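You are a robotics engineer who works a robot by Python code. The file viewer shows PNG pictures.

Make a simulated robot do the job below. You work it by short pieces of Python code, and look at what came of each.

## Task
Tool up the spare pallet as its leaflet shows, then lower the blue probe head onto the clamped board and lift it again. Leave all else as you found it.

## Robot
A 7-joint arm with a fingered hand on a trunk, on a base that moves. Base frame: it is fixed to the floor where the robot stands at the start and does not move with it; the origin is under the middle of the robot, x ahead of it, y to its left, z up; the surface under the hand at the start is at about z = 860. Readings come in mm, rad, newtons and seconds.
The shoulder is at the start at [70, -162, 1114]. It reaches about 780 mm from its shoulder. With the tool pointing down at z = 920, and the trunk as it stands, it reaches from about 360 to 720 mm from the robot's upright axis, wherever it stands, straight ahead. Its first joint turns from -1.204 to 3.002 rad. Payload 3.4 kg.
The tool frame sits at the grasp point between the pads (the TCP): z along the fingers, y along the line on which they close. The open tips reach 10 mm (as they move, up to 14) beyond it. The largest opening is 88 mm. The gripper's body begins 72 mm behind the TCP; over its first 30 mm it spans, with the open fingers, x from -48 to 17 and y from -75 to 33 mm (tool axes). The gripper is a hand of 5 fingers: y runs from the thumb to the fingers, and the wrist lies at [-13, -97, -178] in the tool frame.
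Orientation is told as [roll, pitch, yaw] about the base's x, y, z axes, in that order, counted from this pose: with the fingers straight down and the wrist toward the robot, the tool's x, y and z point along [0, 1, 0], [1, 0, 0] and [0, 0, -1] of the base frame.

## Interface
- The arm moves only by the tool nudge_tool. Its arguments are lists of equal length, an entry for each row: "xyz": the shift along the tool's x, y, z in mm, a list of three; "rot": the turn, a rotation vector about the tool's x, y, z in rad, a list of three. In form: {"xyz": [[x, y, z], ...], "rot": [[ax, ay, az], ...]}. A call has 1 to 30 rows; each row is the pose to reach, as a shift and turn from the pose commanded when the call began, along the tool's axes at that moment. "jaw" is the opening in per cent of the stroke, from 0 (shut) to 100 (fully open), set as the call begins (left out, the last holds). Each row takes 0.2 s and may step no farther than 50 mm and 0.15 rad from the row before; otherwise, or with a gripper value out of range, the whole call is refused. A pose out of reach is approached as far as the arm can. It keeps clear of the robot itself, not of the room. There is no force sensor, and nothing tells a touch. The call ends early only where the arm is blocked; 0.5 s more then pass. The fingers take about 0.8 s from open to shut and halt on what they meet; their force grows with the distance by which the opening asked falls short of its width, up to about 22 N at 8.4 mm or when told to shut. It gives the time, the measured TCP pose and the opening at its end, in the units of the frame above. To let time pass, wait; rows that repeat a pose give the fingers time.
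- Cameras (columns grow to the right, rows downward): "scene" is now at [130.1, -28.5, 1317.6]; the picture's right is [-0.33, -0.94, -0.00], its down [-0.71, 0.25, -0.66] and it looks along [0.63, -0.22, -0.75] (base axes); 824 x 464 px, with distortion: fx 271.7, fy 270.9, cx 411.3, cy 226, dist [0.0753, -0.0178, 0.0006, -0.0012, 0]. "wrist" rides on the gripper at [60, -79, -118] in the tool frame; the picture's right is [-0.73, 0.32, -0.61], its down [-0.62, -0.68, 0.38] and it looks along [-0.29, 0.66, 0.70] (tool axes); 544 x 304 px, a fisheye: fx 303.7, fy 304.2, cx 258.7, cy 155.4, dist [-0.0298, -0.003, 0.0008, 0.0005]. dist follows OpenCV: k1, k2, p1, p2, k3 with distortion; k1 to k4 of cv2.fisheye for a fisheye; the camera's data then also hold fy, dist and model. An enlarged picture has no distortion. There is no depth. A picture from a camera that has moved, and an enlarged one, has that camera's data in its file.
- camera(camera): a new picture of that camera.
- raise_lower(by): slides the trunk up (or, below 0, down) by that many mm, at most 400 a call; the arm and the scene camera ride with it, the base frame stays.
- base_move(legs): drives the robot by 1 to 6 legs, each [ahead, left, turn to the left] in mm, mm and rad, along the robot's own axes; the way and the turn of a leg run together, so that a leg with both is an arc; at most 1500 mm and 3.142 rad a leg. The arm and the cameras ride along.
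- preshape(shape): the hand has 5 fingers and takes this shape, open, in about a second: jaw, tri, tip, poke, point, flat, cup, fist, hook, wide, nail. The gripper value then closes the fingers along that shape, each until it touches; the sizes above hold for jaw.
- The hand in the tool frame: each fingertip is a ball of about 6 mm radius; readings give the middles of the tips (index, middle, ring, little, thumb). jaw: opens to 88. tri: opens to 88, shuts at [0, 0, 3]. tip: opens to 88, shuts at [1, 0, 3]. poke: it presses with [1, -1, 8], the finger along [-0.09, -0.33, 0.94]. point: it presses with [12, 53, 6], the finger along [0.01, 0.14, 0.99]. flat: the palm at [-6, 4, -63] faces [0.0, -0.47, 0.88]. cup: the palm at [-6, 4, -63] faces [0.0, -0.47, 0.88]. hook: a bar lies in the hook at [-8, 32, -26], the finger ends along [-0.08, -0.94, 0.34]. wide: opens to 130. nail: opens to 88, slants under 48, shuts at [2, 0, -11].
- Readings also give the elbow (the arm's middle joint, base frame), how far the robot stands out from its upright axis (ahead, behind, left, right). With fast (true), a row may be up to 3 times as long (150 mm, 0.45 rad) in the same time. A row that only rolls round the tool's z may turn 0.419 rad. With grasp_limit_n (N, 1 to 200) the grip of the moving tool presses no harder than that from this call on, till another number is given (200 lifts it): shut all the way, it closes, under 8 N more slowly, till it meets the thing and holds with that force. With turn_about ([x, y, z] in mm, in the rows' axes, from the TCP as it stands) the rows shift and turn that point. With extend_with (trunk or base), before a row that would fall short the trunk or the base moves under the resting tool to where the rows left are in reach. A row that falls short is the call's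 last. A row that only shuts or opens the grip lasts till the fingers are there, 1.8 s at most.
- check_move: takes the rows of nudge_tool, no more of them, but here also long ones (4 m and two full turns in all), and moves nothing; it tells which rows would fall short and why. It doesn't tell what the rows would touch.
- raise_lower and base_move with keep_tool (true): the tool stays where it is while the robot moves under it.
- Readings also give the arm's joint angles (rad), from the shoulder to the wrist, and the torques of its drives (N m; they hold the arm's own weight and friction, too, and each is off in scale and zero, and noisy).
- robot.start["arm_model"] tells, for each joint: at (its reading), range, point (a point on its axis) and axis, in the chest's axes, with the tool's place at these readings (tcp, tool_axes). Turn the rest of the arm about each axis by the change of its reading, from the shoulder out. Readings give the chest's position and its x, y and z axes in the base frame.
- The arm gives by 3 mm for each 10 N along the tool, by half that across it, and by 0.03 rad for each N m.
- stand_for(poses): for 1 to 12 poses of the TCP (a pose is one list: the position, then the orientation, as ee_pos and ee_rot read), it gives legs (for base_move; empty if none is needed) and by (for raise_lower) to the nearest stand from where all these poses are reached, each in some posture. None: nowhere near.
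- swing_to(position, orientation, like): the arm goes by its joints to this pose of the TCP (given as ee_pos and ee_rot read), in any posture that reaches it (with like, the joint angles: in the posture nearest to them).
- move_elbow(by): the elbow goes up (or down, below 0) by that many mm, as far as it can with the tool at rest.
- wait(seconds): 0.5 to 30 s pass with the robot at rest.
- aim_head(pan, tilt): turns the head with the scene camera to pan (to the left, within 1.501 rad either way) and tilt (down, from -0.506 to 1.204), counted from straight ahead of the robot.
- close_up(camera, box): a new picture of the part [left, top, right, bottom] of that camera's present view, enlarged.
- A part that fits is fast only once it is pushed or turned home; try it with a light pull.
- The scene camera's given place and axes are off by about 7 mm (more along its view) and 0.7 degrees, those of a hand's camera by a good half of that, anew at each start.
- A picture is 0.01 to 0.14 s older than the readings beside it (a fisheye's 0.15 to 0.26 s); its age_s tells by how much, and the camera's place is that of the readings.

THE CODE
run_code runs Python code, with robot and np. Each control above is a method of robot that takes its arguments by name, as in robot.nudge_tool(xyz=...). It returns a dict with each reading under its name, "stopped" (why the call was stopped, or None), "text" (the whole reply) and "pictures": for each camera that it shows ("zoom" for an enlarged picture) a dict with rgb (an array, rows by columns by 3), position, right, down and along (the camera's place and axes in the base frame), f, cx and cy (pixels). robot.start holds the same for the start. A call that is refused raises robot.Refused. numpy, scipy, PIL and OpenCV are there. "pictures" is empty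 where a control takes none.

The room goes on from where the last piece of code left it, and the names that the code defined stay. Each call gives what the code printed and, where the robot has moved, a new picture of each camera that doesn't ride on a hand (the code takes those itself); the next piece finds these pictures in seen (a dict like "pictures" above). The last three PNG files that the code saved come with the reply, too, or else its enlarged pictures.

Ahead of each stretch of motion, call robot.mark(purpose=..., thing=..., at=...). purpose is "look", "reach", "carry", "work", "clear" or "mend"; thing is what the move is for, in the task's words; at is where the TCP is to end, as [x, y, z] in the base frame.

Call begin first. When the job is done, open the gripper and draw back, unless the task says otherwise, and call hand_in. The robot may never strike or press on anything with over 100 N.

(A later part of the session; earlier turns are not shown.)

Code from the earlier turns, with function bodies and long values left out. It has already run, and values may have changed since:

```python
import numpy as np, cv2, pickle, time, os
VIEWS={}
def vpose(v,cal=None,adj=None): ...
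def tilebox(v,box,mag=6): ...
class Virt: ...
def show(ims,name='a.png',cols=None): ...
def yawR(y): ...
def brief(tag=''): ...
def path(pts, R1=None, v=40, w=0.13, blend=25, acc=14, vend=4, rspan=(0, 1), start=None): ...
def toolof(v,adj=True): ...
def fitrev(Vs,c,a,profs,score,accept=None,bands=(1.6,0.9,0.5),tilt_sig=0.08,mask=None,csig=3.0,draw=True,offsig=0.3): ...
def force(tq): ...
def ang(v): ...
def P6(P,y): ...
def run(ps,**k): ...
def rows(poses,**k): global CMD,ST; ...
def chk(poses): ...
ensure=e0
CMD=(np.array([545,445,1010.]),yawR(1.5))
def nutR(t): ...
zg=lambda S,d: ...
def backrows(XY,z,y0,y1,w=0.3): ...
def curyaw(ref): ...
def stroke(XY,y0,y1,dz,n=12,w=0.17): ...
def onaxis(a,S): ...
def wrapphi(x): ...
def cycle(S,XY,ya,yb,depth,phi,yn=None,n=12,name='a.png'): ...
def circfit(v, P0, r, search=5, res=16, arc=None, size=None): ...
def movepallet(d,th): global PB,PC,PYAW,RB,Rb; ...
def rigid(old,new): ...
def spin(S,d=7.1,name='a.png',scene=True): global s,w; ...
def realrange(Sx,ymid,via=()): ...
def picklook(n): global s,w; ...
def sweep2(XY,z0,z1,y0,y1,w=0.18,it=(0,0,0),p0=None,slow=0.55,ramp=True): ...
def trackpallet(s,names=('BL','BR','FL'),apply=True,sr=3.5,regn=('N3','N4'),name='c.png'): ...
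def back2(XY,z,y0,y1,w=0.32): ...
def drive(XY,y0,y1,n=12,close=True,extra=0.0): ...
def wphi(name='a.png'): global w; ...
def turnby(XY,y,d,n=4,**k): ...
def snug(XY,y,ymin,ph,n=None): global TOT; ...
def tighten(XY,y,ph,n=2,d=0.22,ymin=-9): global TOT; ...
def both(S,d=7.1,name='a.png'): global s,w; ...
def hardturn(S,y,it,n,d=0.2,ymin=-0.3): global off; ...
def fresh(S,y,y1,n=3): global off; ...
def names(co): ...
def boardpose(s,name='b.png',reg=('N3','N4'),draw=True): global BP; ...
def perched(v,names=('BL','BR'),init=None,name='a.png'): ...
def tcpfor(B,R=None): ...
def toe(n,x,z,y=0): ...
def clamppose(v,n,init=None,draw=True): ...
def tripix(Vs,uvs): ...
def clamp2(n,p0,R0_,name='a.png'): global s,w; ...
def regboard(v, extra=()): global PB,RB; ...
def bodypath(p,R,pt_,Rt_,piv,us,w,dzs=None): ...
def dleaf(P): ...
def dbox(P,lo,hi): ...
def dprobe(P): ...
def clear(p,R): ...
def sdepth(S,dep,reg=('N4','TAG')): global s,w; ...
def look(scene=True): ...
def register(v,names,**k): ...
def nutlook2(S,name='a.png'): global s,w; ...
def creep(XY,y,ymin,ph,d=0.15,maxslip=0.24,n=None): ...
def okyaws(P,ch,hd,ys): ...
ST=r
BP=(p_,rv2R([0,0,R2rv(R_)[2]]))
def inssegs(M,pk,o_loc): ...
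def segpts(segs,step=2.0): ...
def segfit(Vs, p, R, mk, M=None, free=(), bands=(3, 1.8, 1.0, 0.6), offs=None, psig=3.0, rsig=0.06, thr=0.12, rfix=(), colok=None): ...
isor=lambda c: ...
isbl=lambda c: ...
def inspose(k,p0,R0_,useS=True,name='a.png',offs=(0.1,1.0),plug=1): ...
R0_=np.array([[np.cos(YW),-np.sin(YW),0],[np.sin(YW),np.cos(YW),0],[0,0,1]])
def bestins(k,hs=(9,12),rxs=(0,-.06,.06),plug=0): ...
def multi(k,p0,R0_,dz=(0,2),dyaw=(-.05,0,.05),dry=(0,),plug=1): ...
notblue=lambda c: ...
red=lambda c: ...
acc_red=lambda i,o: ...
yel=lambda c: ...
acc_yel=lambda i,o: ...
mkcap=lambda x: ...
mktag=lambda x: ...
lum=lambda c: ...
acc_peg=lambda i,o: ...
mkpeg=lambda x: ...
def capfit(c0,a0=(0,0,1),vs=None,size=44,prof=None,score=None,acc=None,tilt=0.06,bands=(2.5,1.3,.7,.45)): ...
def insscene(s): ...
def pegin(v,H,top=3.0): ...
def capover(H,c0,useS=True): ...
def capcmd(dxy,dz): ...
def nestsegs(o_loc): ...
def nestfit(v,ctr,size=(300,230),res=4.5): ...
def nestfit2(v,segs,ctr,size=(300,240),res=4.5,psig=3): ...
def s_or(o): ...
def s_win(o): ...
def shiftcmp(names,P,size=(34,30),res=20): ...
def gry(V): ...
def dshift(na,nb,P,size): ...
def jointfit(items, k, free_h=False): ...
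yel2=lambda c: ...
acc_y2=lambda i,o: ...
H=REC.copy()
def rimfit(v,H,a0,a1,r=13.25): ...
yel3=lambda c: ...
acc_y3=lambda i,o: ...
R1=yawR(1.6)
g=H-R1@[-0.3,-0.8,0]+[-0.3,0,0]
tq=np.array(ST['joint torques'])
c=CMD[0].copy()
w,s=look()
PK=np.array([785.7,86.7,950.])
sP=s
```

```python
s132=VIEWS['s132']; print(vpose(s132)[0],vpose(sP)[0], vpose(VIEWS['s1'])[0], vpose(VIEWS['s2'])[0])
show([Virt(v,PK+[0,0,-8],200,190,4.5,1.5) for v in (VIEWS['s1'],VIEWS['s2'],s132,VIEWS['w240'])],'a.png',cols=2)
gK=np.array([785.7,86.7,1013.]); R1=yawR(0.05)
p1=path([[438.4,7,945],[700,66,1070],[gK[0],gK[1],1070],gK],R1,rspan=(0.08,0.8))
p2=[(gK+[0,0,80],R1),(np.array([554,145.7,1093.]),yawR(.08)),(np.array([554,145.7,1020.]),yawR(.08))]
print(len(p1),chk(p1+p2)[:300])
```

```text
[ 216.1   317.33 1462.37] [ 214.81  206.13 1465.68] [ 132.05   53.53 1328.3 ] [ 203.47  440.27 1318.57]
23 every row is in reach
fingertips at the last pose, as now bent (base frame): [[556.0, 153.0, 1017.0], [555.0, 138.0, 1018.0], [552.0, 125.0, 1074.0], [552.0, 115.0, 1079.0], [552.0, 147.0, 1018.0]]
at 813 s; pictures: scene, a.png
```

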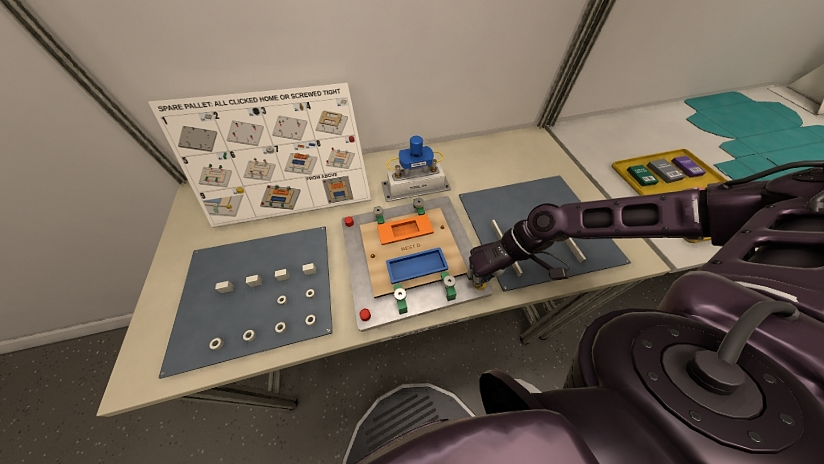

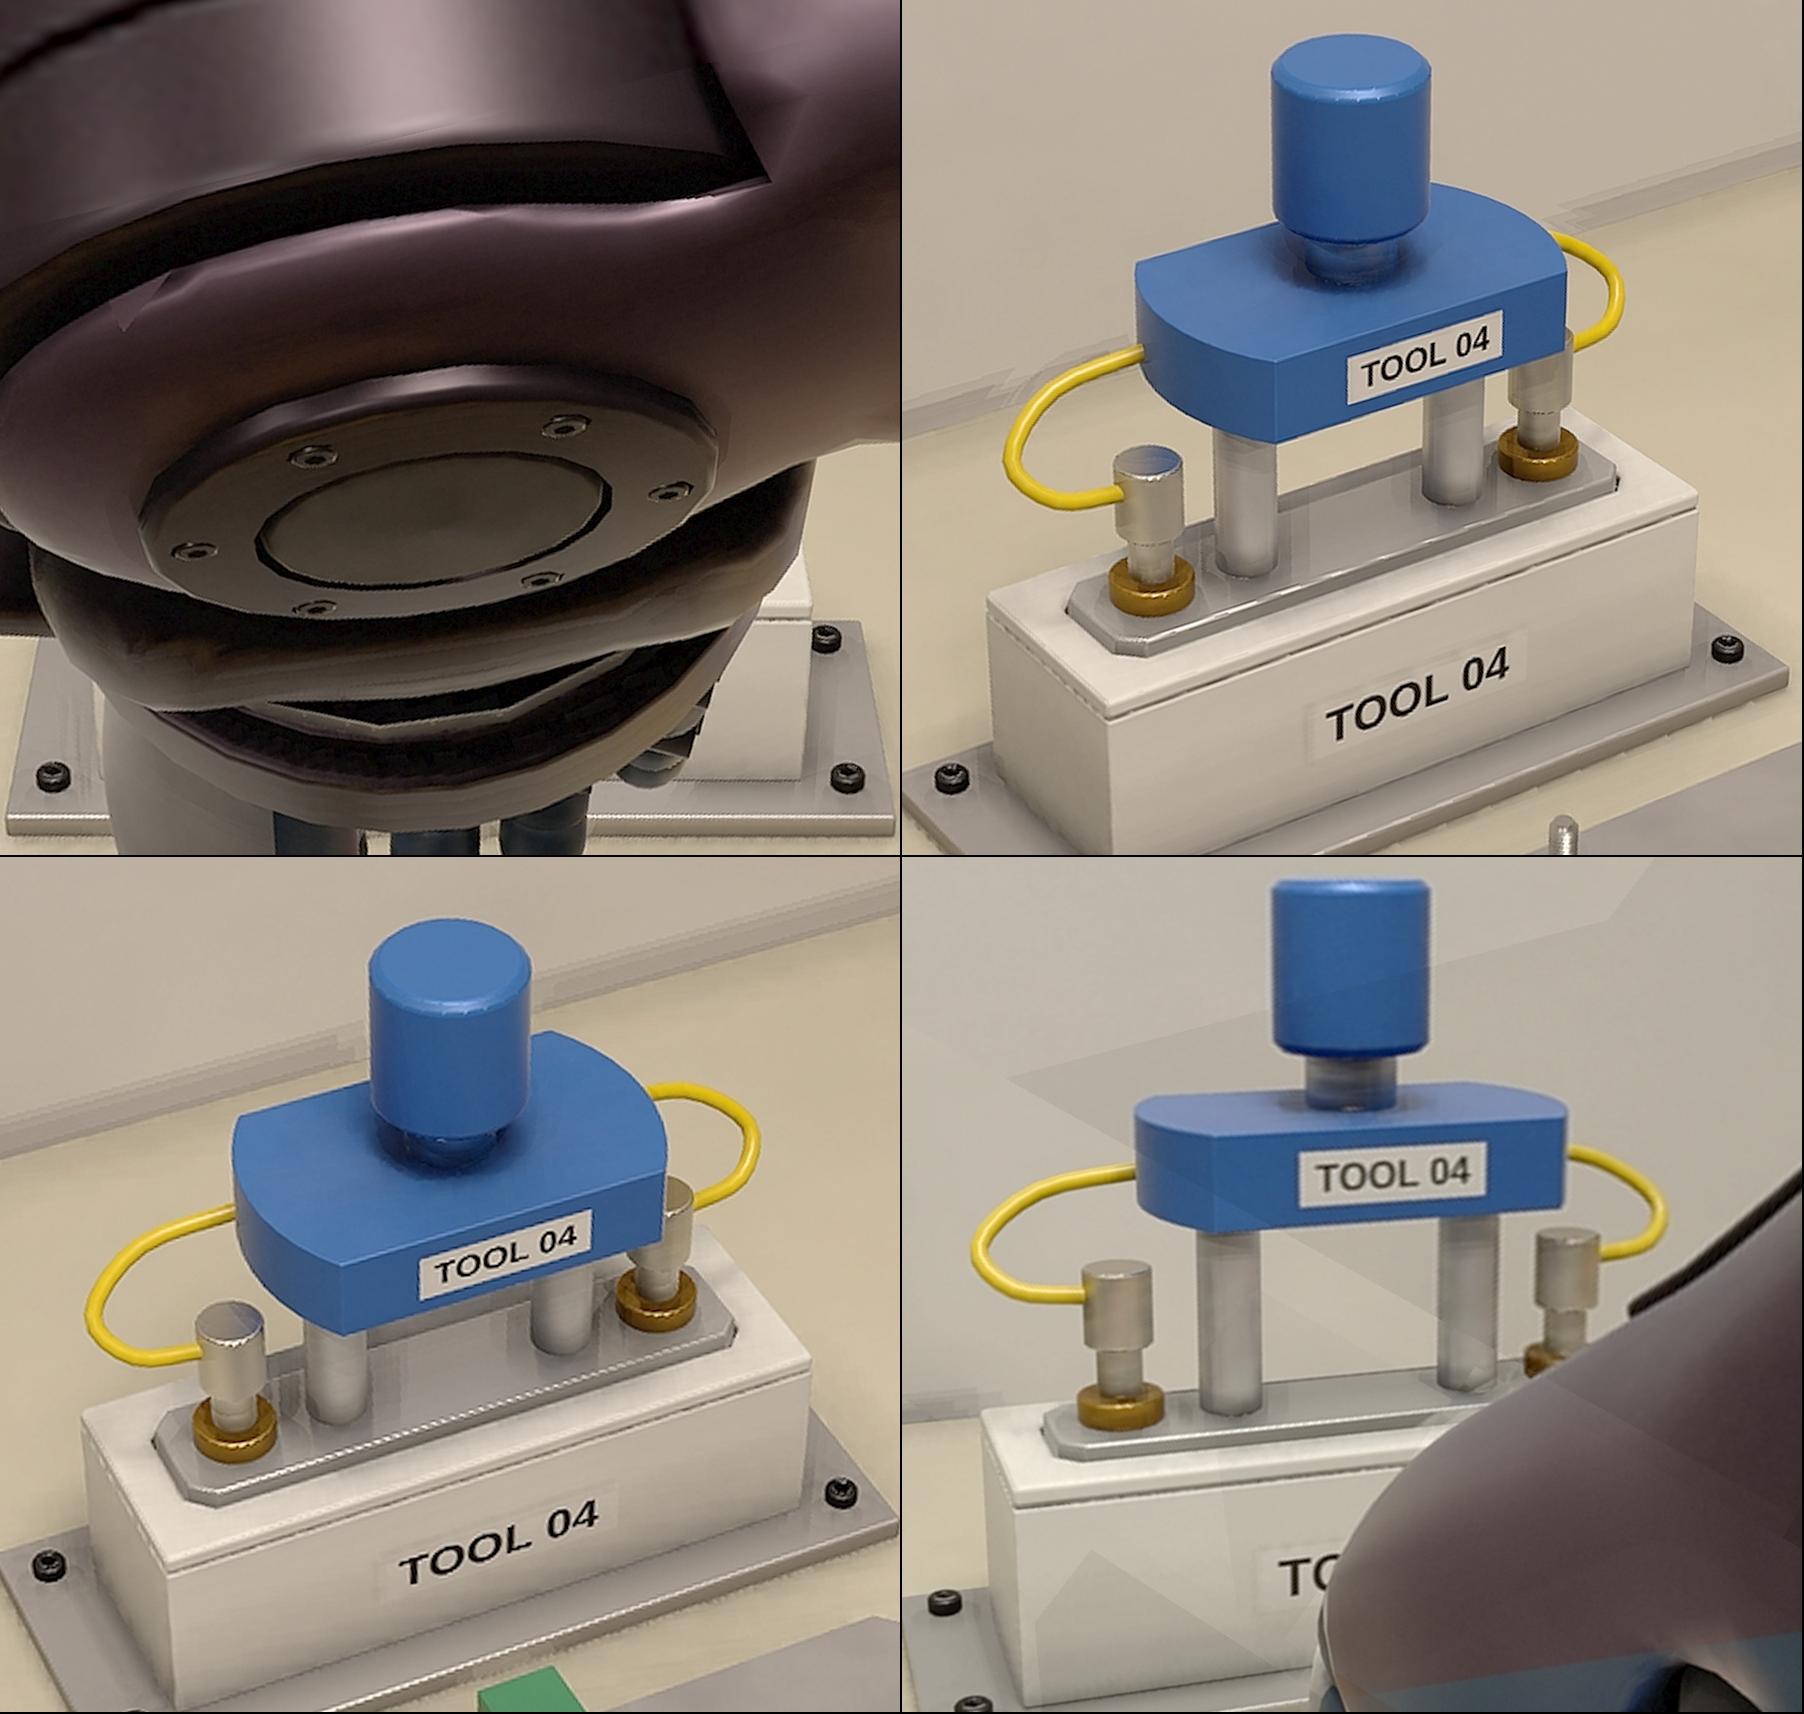

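```python
V4=[Virt(v,PK+[0,0,-8],200,190,4.5,1.5) for v in (VIEWS['s2'],s132,VIEWS['w240'])]+[Virt(sP,PK+[0,0,-8],230,200,7,1.5)]
KP={'NTL':[(375,361),(341,408),(312,278),(584,658)],'NTR':[(664,271),(664,310),(660,265),(1123,566)],'NBL':[(376,443),(345,478),(312,376),(586,765)],
'FTL':[(234,263),(240,260),None,(497,405)],'FTR':[(530,182),(550,174),None,(1010,321)],'PL':[(246,465),(230,466),(216,410),(442,718)],'PR':[None,None,(665,378),(1157,597)],'KN':[(449,61),(450,103),None,(804,204)],
'SNL':[(208,708),(165,704),(112,646),(305,1078)],'SNR':[(795,495),(811,500),None,(1376,882)],'SFL':[(84,596),(82,555),(80,558),(237,826)],
'PNL':[(245,642),(219,638),(160,592),(403,979)],'PNL2':[(200,635),(187,620),(144,580),(355,962)],'PNR':[(697,486),(720,488),None,(1248,824)]}
K3={}
for k,uv in KP.items(): K3[k],e=tripix(V4,uv); print(k,K3[k],e)
print(np.linalg.norm(K3['PL']-K3['PR']),ang if False else np.arctan2(-(K3['NTL']-K3['NTR'])[0],(K3['NTL']-K3['NTR'])[1]),np.arctan2(-(K3['SNL']-K3['SNR'])[0],(K3['SNL']-K3['SNR'])[1]))
```

```text
NTL [756.01 122.92 982.12] [0.14, 0.07, 0.02, 0.11]
NTR [761.65  47.29 980.74] [0.25, 0.44, 0.3, 0.35]
NBL [756.19 122.9  962.58] [0.21, 0.46, 0.45, 0.3]
FTL [812.34 125.33 981.29] [0.15, 0.23, 0.09]
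FTR [811.46  51.32 984.19] [1.52, 0.89, 0.82]
PL [783.5  139.05 949.6 ] [0.62, 0.16, 0.34, 0.43]
PR [789.04  34.36 949.39] [0.09, 0.09]
KN [ 785.82   86.78 1029.91] [0.09, 0.16, 0.08]
SNL [757.55 164.38 909.6 ] [0.92, 0.64, 0.94, 0.22]
SNR [763.75   6.17 911.33] [0.11, 0.37, 0.4]
SFL [809.08 167.21 911.32] [0.17, 0.3, 0.3, 0.17]
PNL [765.68 150.55 917.35] [0.54, 1.47, 3.65, 1.7]
PNL2 [773.66 155.35 916.57] [1.13, 1.87, 1.18, 1.3]
PNR [780.39  21.41 909.15] [1.13, 1.64, 0.85]
104.8343288379878 0.07442927800905941 0.03916065532996891
at 813 s; pictures: none, as the robot has not moved
```

```python
R1=yawR(0.05); gK=np.array([785.8,86.8,1012.])-R1@[-0.3,-0.3,0]
robot.mark(purpose='reach',thing='blue probe head',at=[float(x) for x in gK])
c=CMD[0].copy(); c[2]=0
ps=[(c+[0,0,902],CMD[1])]
ps+=path([c+[0,0,950],[700,66,1066],[gK[0],gK[1],1066],gK],R1,start=ps[-1],rspan=(0.1,0.8),blend=30)
print(len(ps)); run(ps,jaw=66); brief('at knob')
w,s=look(); register(s,[])
blu=lambda c:np.asarray(c,float)[...,2]-np.asarray(c,float)[...,0]
ensure(s,[H+[0,0,5]],22,6); sT2=s
ensure(w,[np.array([785.8,86.8,1010.])],30,3)
show([Virt(w,np.array([785.8,86.8,985.]),170,150,5.5,1.5),Virt(s,H+[0,0,5],44,44,18,1.6)],'a.png')
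```

```text
25
at knob t 818.5 pos [ 786.7   88.5 1013.9] rot [0.004, 0.0, 0.053] err [0.62 1.39 1.9 ] rerr [3.99 0.21 3.  ] w 56.7
at 818 s; pictures: scene, a.png
```

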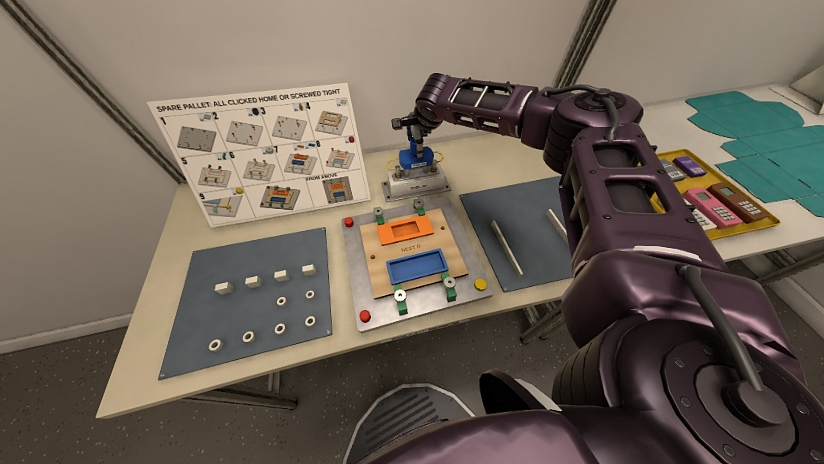

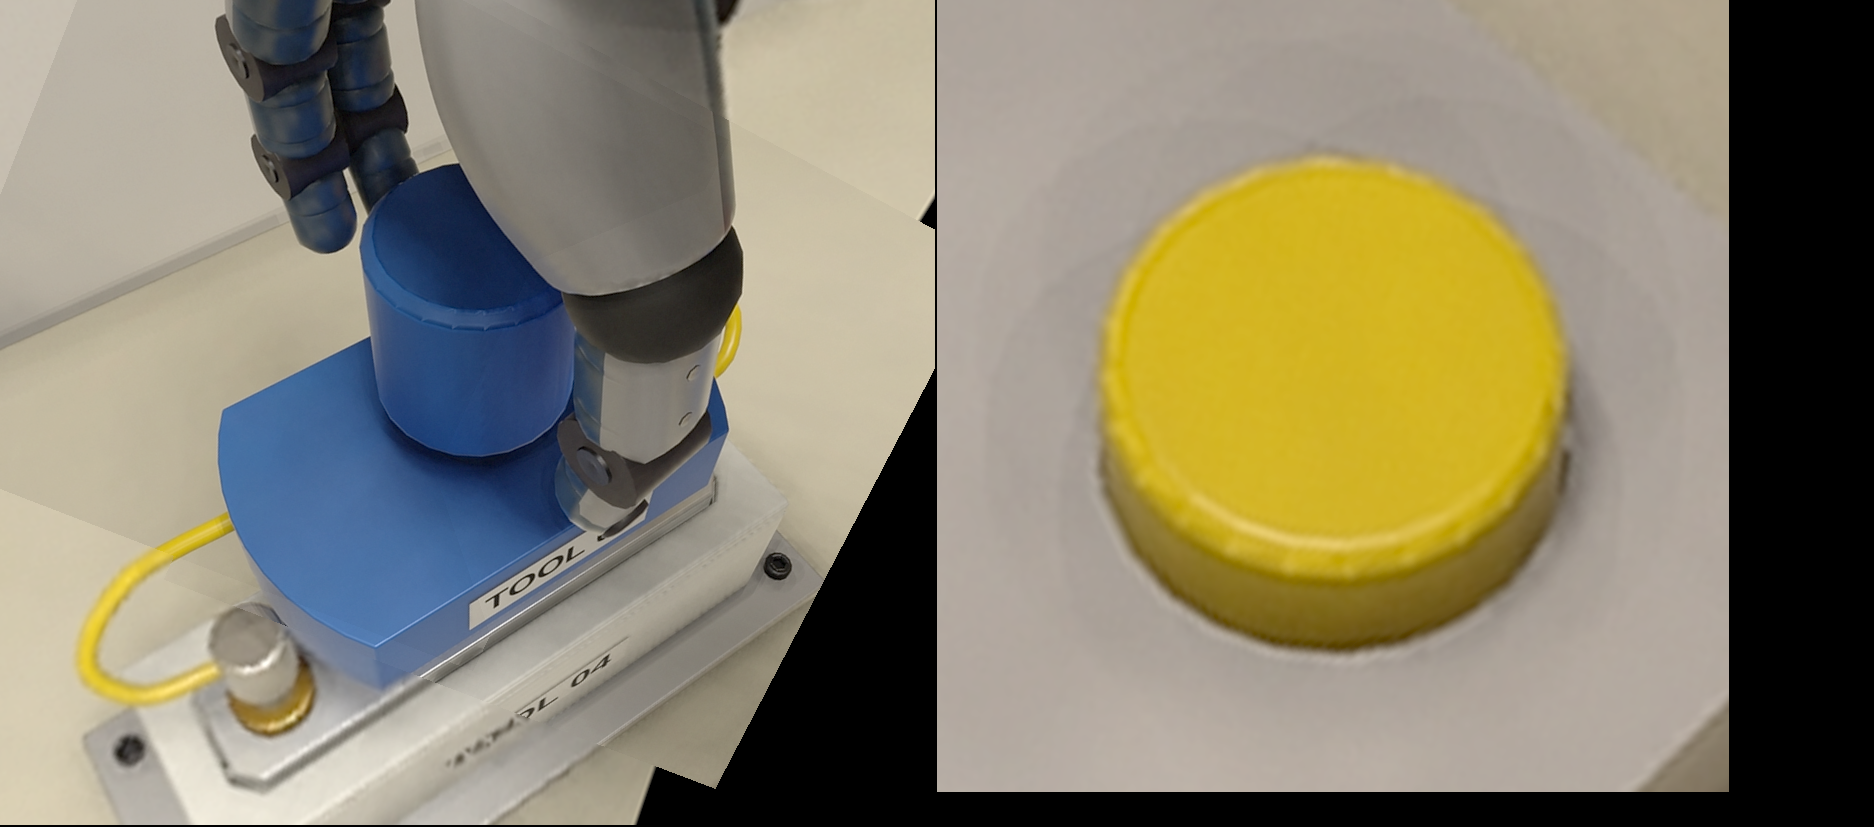

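```python
KN0=np.array([785.8,86.8,992.])
KPROF=[[(15.2,0),(17,1.8),(17,36.1),(15.2,37.9)]]
acc_k=lambda i,o:(blu(i)>35)&(blu(i)-blu(o)>25)&(blu(o)<20)
Vk=[Virt(v,KN0+[0,0,19],60,66,10,1.5) for v in (VIEWS['s2'],s132,VIEWS['w240'],sP)]
o=fitrev(Vk,KN0,np.array([0,0,1.]),KPROF,blu,acc_k,bands=(2,1,.6),tilt_sig=.01); print(o)
Vw=Virt(w,KN0+[0,0,19],60,66,10,1.5)
acc_k2=lambda i,o:(blu(i)>25)&(blu(i)-blu(o)>20)&(blu(o)<10)
ow=fitrev([Vw],KN0,np.array([0,0,1.]),KPROF,blu,acc_k2,bands=(3,1.5,.7),tilt_sig=.003); pt,Rt=toolof(w); print(ow,Rt.T@(ow[0]-pt))
ensure(s,[PK+[0,dy,dz] for dy in (-55,0,55) for dz in (-45,10)],32,6); tilebox(w,[0,60,300,304],mag=3); sH0,wH0=s,w
Vs=Virt(s,KN0+[0,0,12],100,80,8,1.5)
show(Vk+[Vw,Vs],'a.png',cols=3)
```

```text
fit c [786.26  86.55 991.6 ] tilt mrad [-9.08 11.69] sd [0.32 0.17 0.17 6.96 4.29] offs [-0.02 -0.06  0.04  0.05 -0.83  0.02  0.03  0.01]
(array([786.26,  86.55, 991.6 ]), array([-0.01,  0.01,  1.  ]))
fit c [785.55  85.43 991.97] tilt mrad [0.03 0.03] sd [0.47 0.37 0.47 2.99 2.98] offs [ 0.02 -0.  ]
(array([785.55,  85.43, 991.97]), array([0., 0., 1.])) [-1.62 -0.8  20.65]
at 818 s; pictures: none, as the robot has not moved
```

```python
c=CMD[0]+[-0.4,-1.5,-0.5]
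rows([(c,CMD[1])]*2,jaw=0,grasp_limit_n=22); rows([CMD]); brief('grip'); print(ST['fingertips'])
tqH=np.array(ST['joint torques']); GRIP0=(CMD[0].copy(),CMD[1].copy())
w,s=look(); register(s,[]); ensure(s,[PK+[0,dy,dz] for dy in (-55,0,55) for dz in (-45,10)],32,6); tilebox(w,[0,60,300,304],mag=3); sH1,wH1=s,w
show([Virt(s,PK+[0,0,-5],190,170,5,1.5),Virt(w,np.array([785.8,86.8,975.]),170,170,5,1.5)],'a.png')
```

```text
grip t 820.8 pos [ 786.1   84.7 1011.7] rot [0.003, -0.002, 0.05] err [ 0.42 -0.91  0.2 ] rerr [ 3.1  -1.85  0.  ] w 22.9 
[[8.2, 18.0, 3.3], [-6.9, 17.0, 2.3], [-20.8, -5.7, -53.5], [-31.4, -5.8, -58.1], [0.1, -21.3, 1.6]]
at 821 s; pictures: scene, a.png
```

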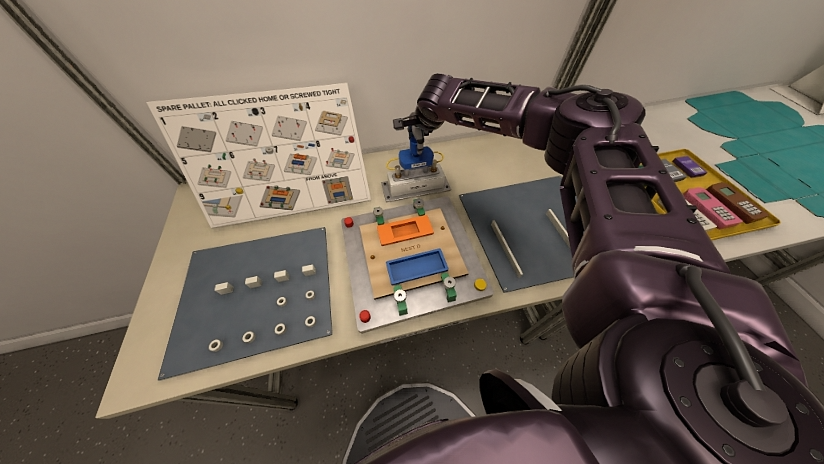

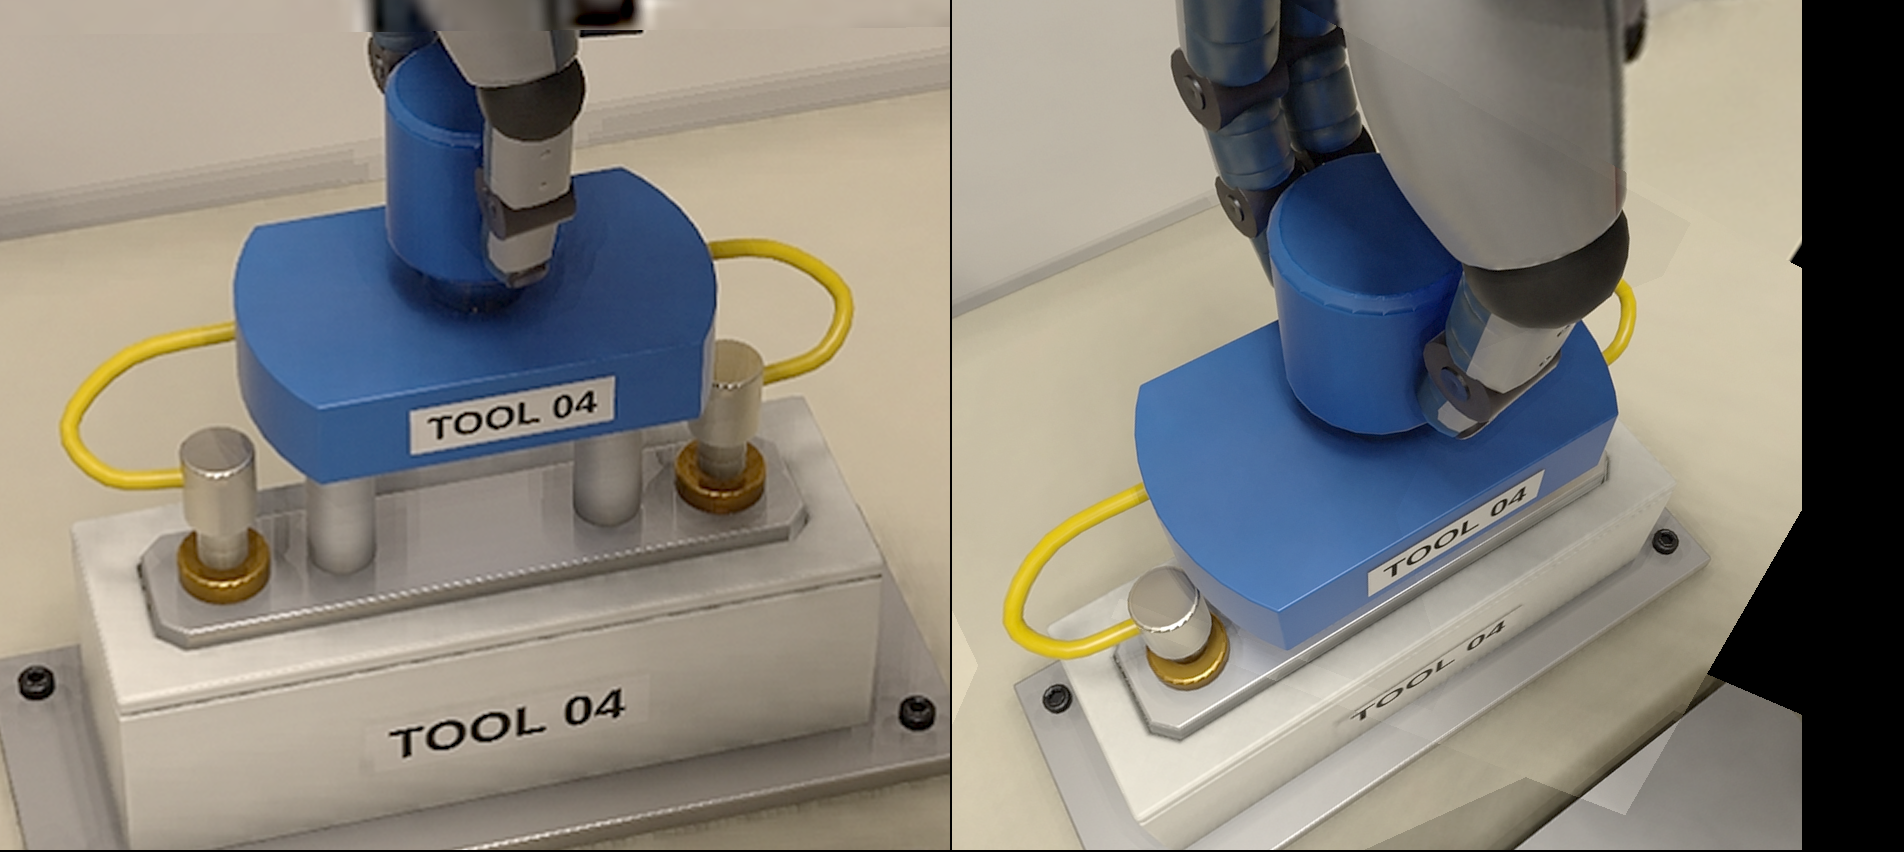

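```python
robot.mark(purpose='carry',thing='blue probe head onto the clamped board',at=[554,145.7,1025])
c=CMD[0].copy()
rows([(c+[0,0,z],CMD[1]) for z in (3,8,16)]); brief('lift'); print(force(tqH),ST['fingertips'])
w,s=look(); register(s,[]); ensure(s,[PK+[0,dy,dz] for dy in (-55,0,55) for dz in (-35,20)],32,6); tilebox(w,[0,60,300,304],mag=3); sH2,wH2=s,w
show([Virt(s,PK+[0,0,-5],190,170,5,1.5),Virt(w,np.array([785.8,86.8,975+16.]),170,170,5,1.5)],'a.png')
```

```text
lift t 821.8 pos [ 786.3   84.8 1027.8] rot [0.003, -0.002, 0.053] err [ 0.62 -0.81  0.3 ] rerr [ 3.1  -1.84  3.  ] w 22.5 
[ 0.9  -0.59  4.72] [[8.2, 18.0, 3.3], [-6.9, 17.0, 2.3], [-21.3, -4.9, -55.0], [-31.5, -4.2, -59.1], [0.1, -21.3, 1.6]]
at 822 s; pictures: scene, a.png
```

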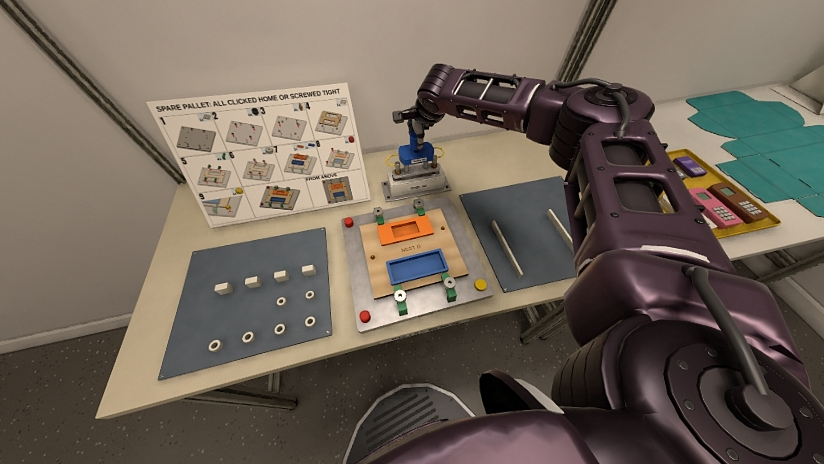

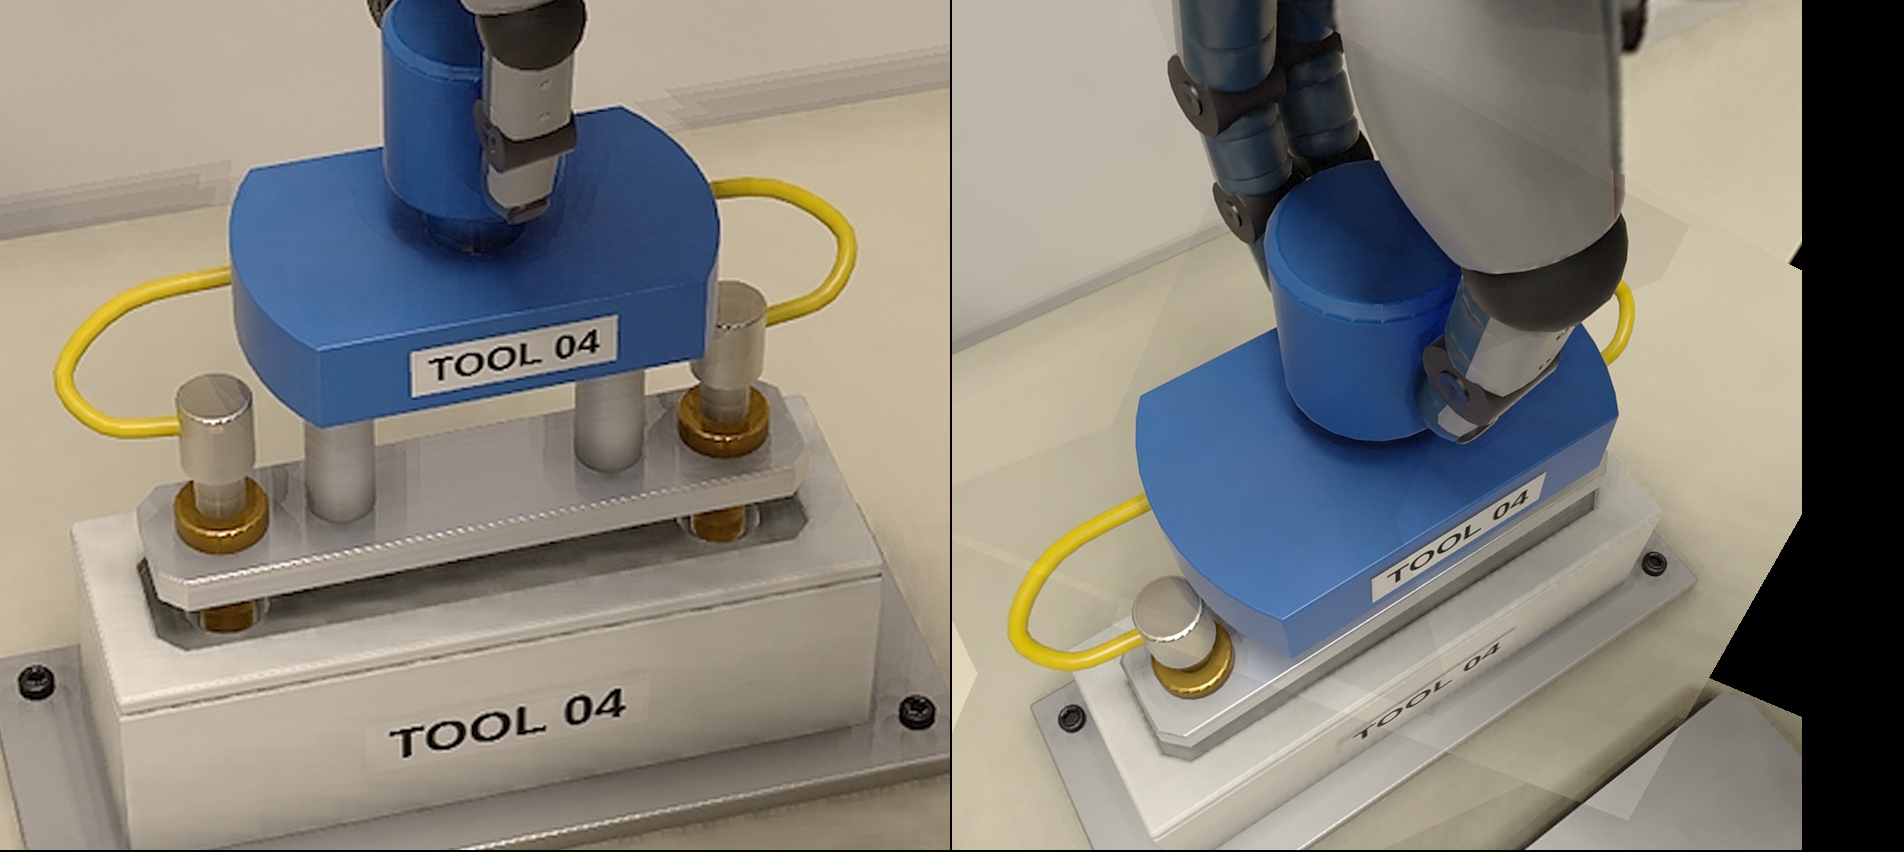

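```python
c=GRIP0[0].copy()
rows([(c+[0,0,z],CMD[1]) for z in (26,40,52,58)]); brief('lift'); print(force(tqH),ST['fingertips'])
w,s=look(); register(s,[]); ensure(s,[PK+[0,dy,dz] for dy in (-55,0,55) for dz in (-35,30)],34,6); tilebox(w,[0,60,300,304],mag=3); sH3,wH3=s,w
show([Virt(s,PK+[0,0,15],190,170,5,1.5),Virt(w,np.array([785.8,86.8,975+40.]),170,170,5,1.5)],'a.png')
```

```text
lift t 822.9 pos [ 785.9   86.  1068.6] rot [0.003, -0.002, 0.053] err [ 0.22  0.39 -0.9 ] rerr [ 3.1  -1.84  3.  ] w 22.5 
[ 1.31 -0.25  3.78] [[8.2, 18.0, 3.3], [-6.9, 17.0, 2.3], [-21.3, -4.9, -55.0], [-31.5, -4.2, -59.1], [0.1, -21.3, 1.6]]
at 823 s; pictures: scene, a.png
```

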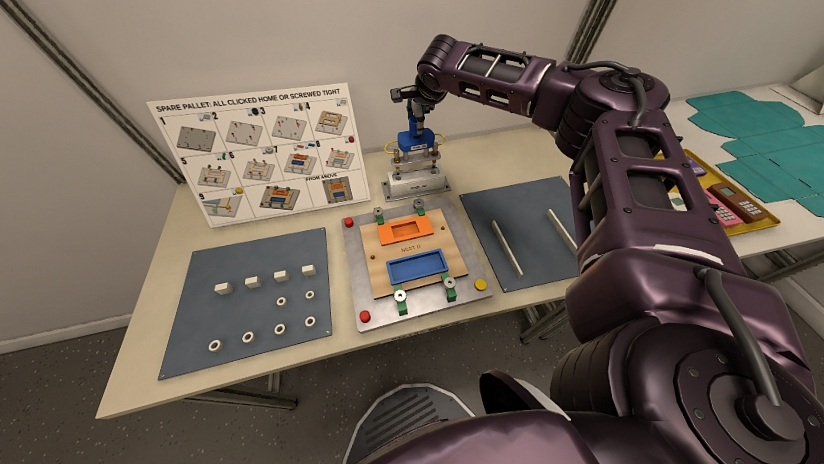

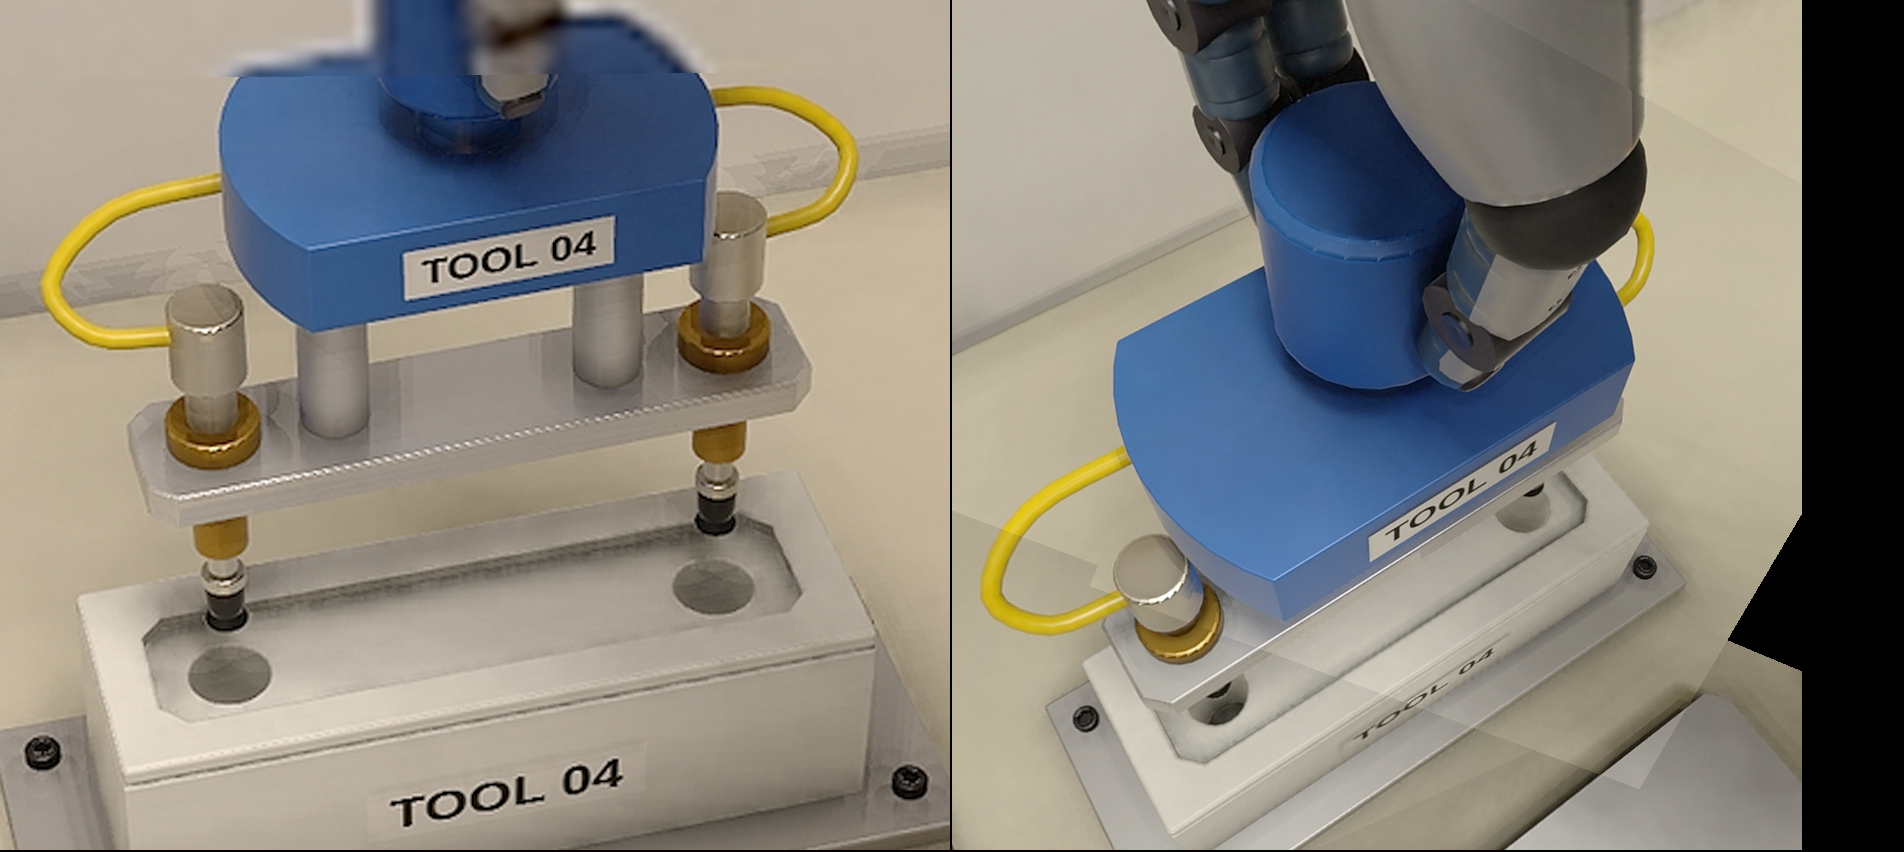

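```python
pl=np.array([783.3,139.,922.]); pr_=np.array([788.6,34.3,922.])
ensure(s,[pl,pr_],20,6); ensure(w,[pl,pr_],14,5)
VT=[Virt(v,p+[0,0,5],34,50,13,1.5) for p in (pl,pr_) for v in (s,w)]
show(VT,'a.png')
```

```text
at 823 s; pictures: a.png
```

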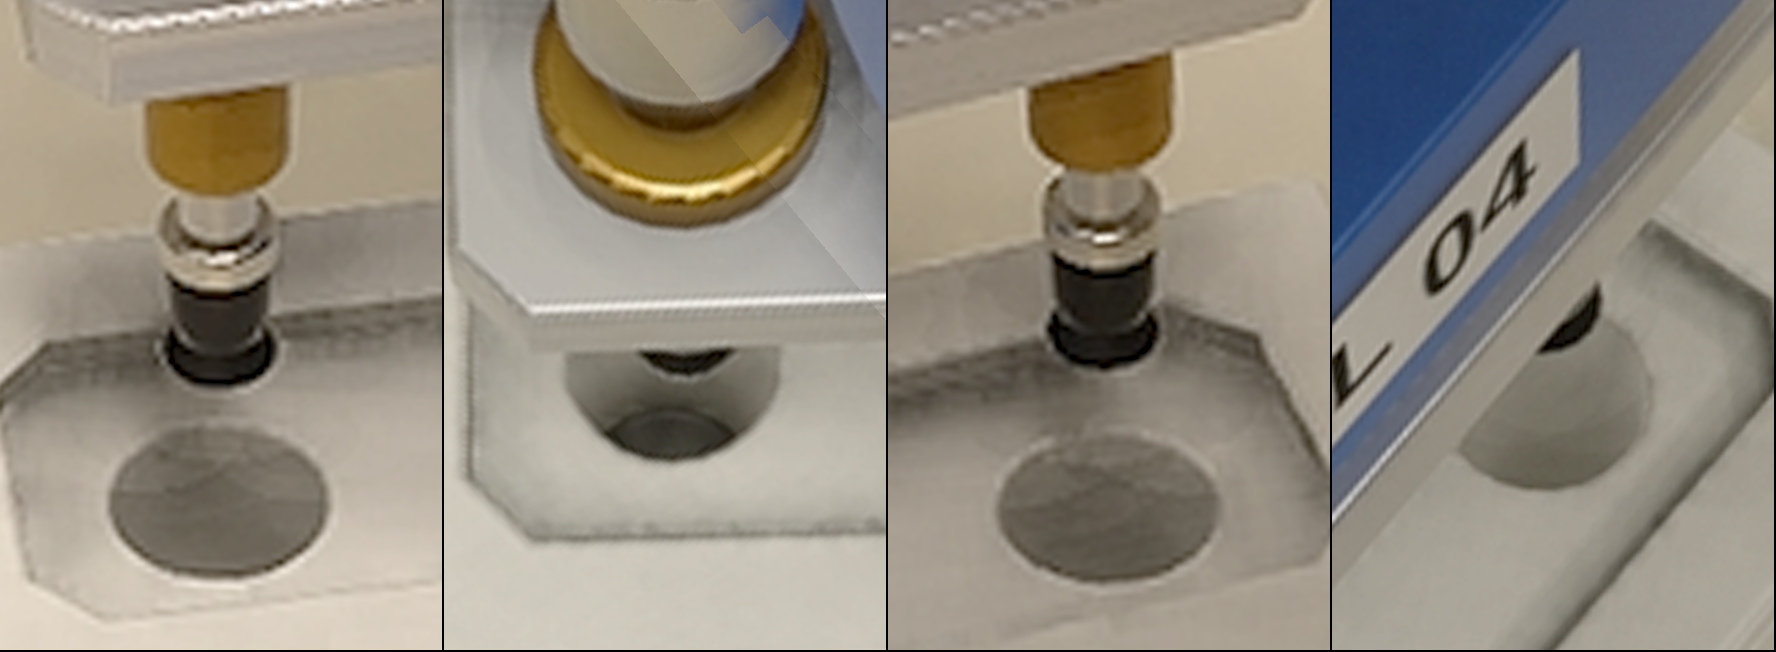

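```python
TL,e=tripix(VT[:2],[(219,347),(239,321)]); TR,e2=tripix(VT[2:],[(215,328),(216,300)]); print(TL,e,TR,e2)
HL,e=tripix(VT[:2],[(219,501),(228,362)]); HR,e2=tripix(VT[2:],[(221,507),(217,400)]); print(HL,e,HR,e2)
print(CMD[0],toolof(w)[0])
TM=(TL+TR)/2; itH=CMD[1].T@(TM-CMD[0]); print(itH,np.arctan2(-(TL-TR)[0],(TL-TR)[1]))
```

```text
[785.15 138.28 922.75] [0.65, 0.65] [790.66  33.3  925.34] [0.98, 0.98]
[787.49 138.6  903.84] [0.07, 0.07] [791.35  32.52 905.55] [1.06, 1.06]
[ 785.68   85.61 1069.5 ] [ 788.15   84.62 1068.82]
[  0.07   2.22 145.45] 0.052400584554870254
at 823 s; pictures: none, as the robot has not moved
```

```python
itH=np.array([0.3,0.8,144.8]); R1=yawR(0.05+0.029); tgt=BP[0]+[0,0,5]-R1@itH; HOV0=(CMD[0].copy(),CMD[1].copy())
robot.mark(purpose='carry',thing='blue probe head onto the clamped board',at=[float(x) for x in BP[0]-R1@itH])
c=CMD[0].copy()
ps=path([c+[0,0,13],[tgt[0],tgt[1],1083],tgt],R1,v=28,acc=9,blend=22,rspan=(0.1,0.8)); print(len(ps))
run(ps); brief('hover'); tqB=np.array(ST['joint torques'])
w,s=look(); register(s,[])
pl=BP[0]+R0_@[0,52.5,5]; pr_=BP[0]+R0_@[0,-52.5,5]
ensure(s,[pl,pr_,pl+[0,0,60],pr_+[0,0,60]],30,6); ensure(w,[pl,pr_],25,4); sB0,wB0=s,w
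show([Virt(s,BP[0]+[0,0,45],200,160,5,1.5),Virt(w,BP[0]+[0,0,25],170,160,5,1.5)],'a.png')
```

```text
13
hover t 825.9 pos [ 553.2  146.1 1045.5] rot [-0.001, 0.003, 0.074] err [-0.23  0.79  0.28] rerr [-1.23  2.91 -5.  ] w 21.7
at 826 s; pictures: scene
```

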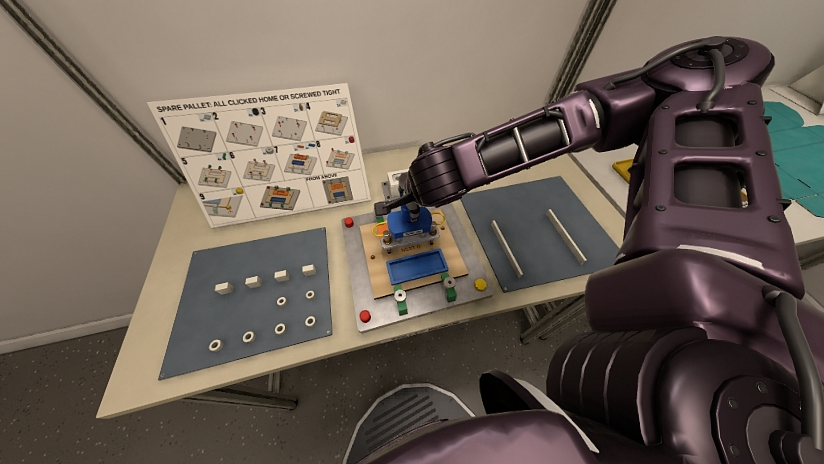

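```python
show([Virt(s,BP[0]+[0,0,45],200,160,5,1.5),Virt(w,BP[0]+[0,0,25],160,160,5,1.5)],'a.png')
```

```text
at 826 s; pictures: none, as the robot has not moved
```

```python
show([Virt(s,BP[0]+[0,0,45],200,160,4.4,1.5),Virt(w,BP[0]+[0,0,25],160,160,4.4,1.5)],'c.png')
```

```text
at 826 s; pictures: c.png
```

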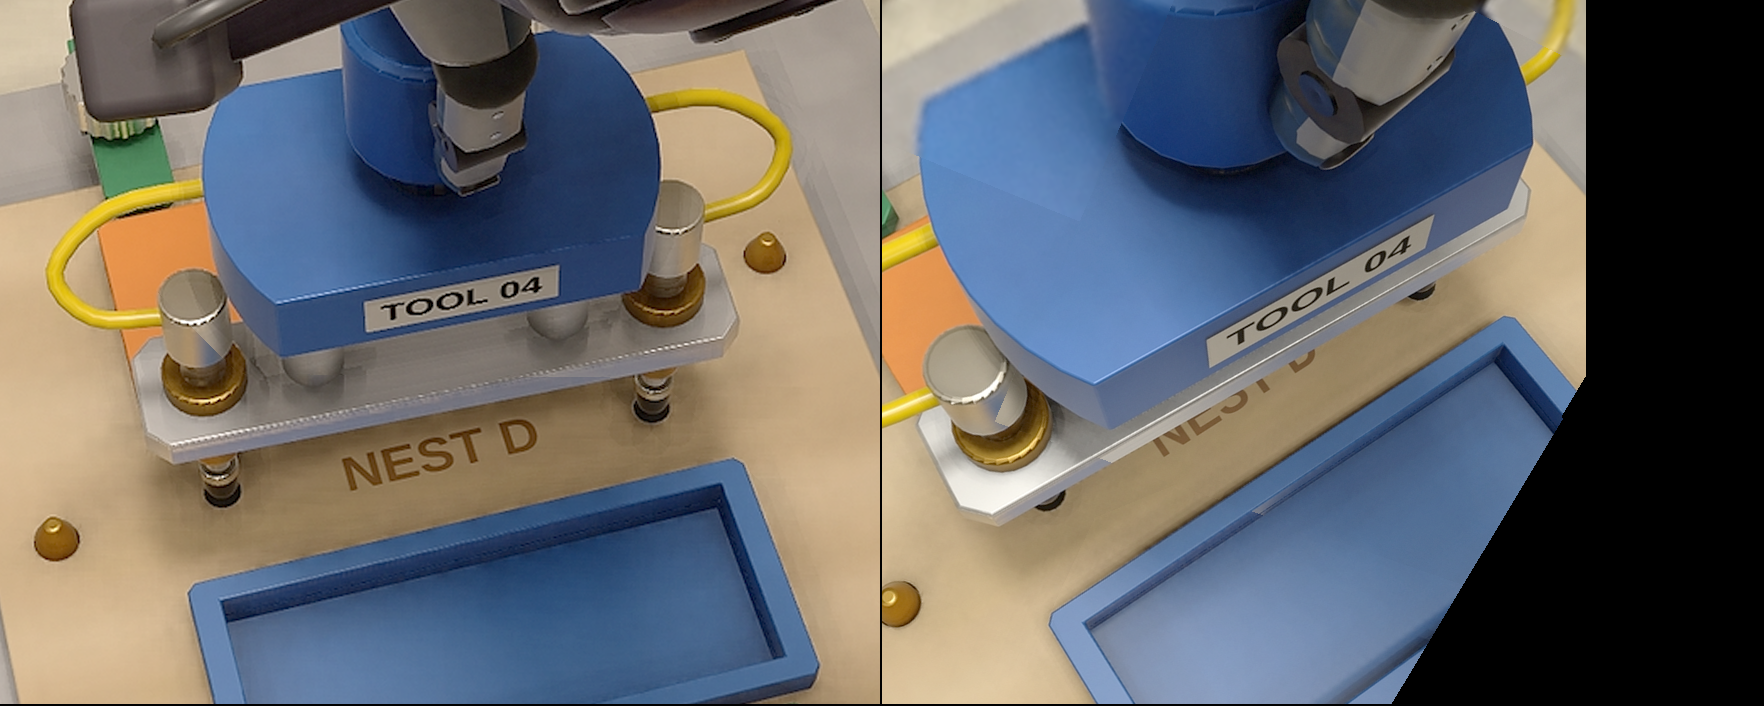

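```python
robot.mark(purpose='work',thing='lower the blue probe head onto the clamped board',at=[553.4,145.3,1038])
c=CMD[0].copy(); HB=c.copy()
rows([(c+[0,0,-z],CMD[1]) for z in (2.5,4.5,6,7.5,8.5)]); brief('down'); print(force(tqB),ST['fingertips'])
w,s=look(); register(s,[])
ensure(s,[pl,pr_,pl+[0,0,60],pr_+[0,0,60]],30,6); ensure(w,[pl,pr_],25,4); sB1,wB1=s,w
show([Virt(v,p+[0,0,35],40,80,9,1.5) for p in (pl,pr_) for v in (sB0,sB1)],'a.png')
```

```text
down t 827.2 pos [ 553.9  145.4 1038.1] rot [-0.001, 0.001, 0.074] err [0.47 0.09 1.38] rerr [-1.07  0.92 -5.  ] w 21.7 
[ 1.08  1.85 -3.91] [[7.2, 18.6, 3.9], [-7.9, 15.8, 2.3], [-22.0, -4.1, -54.7], [-31.5, -4.2, -59.1], [-0.3, -19.3, 1.5]]
at 827 s; pictures: scene, a.png
```

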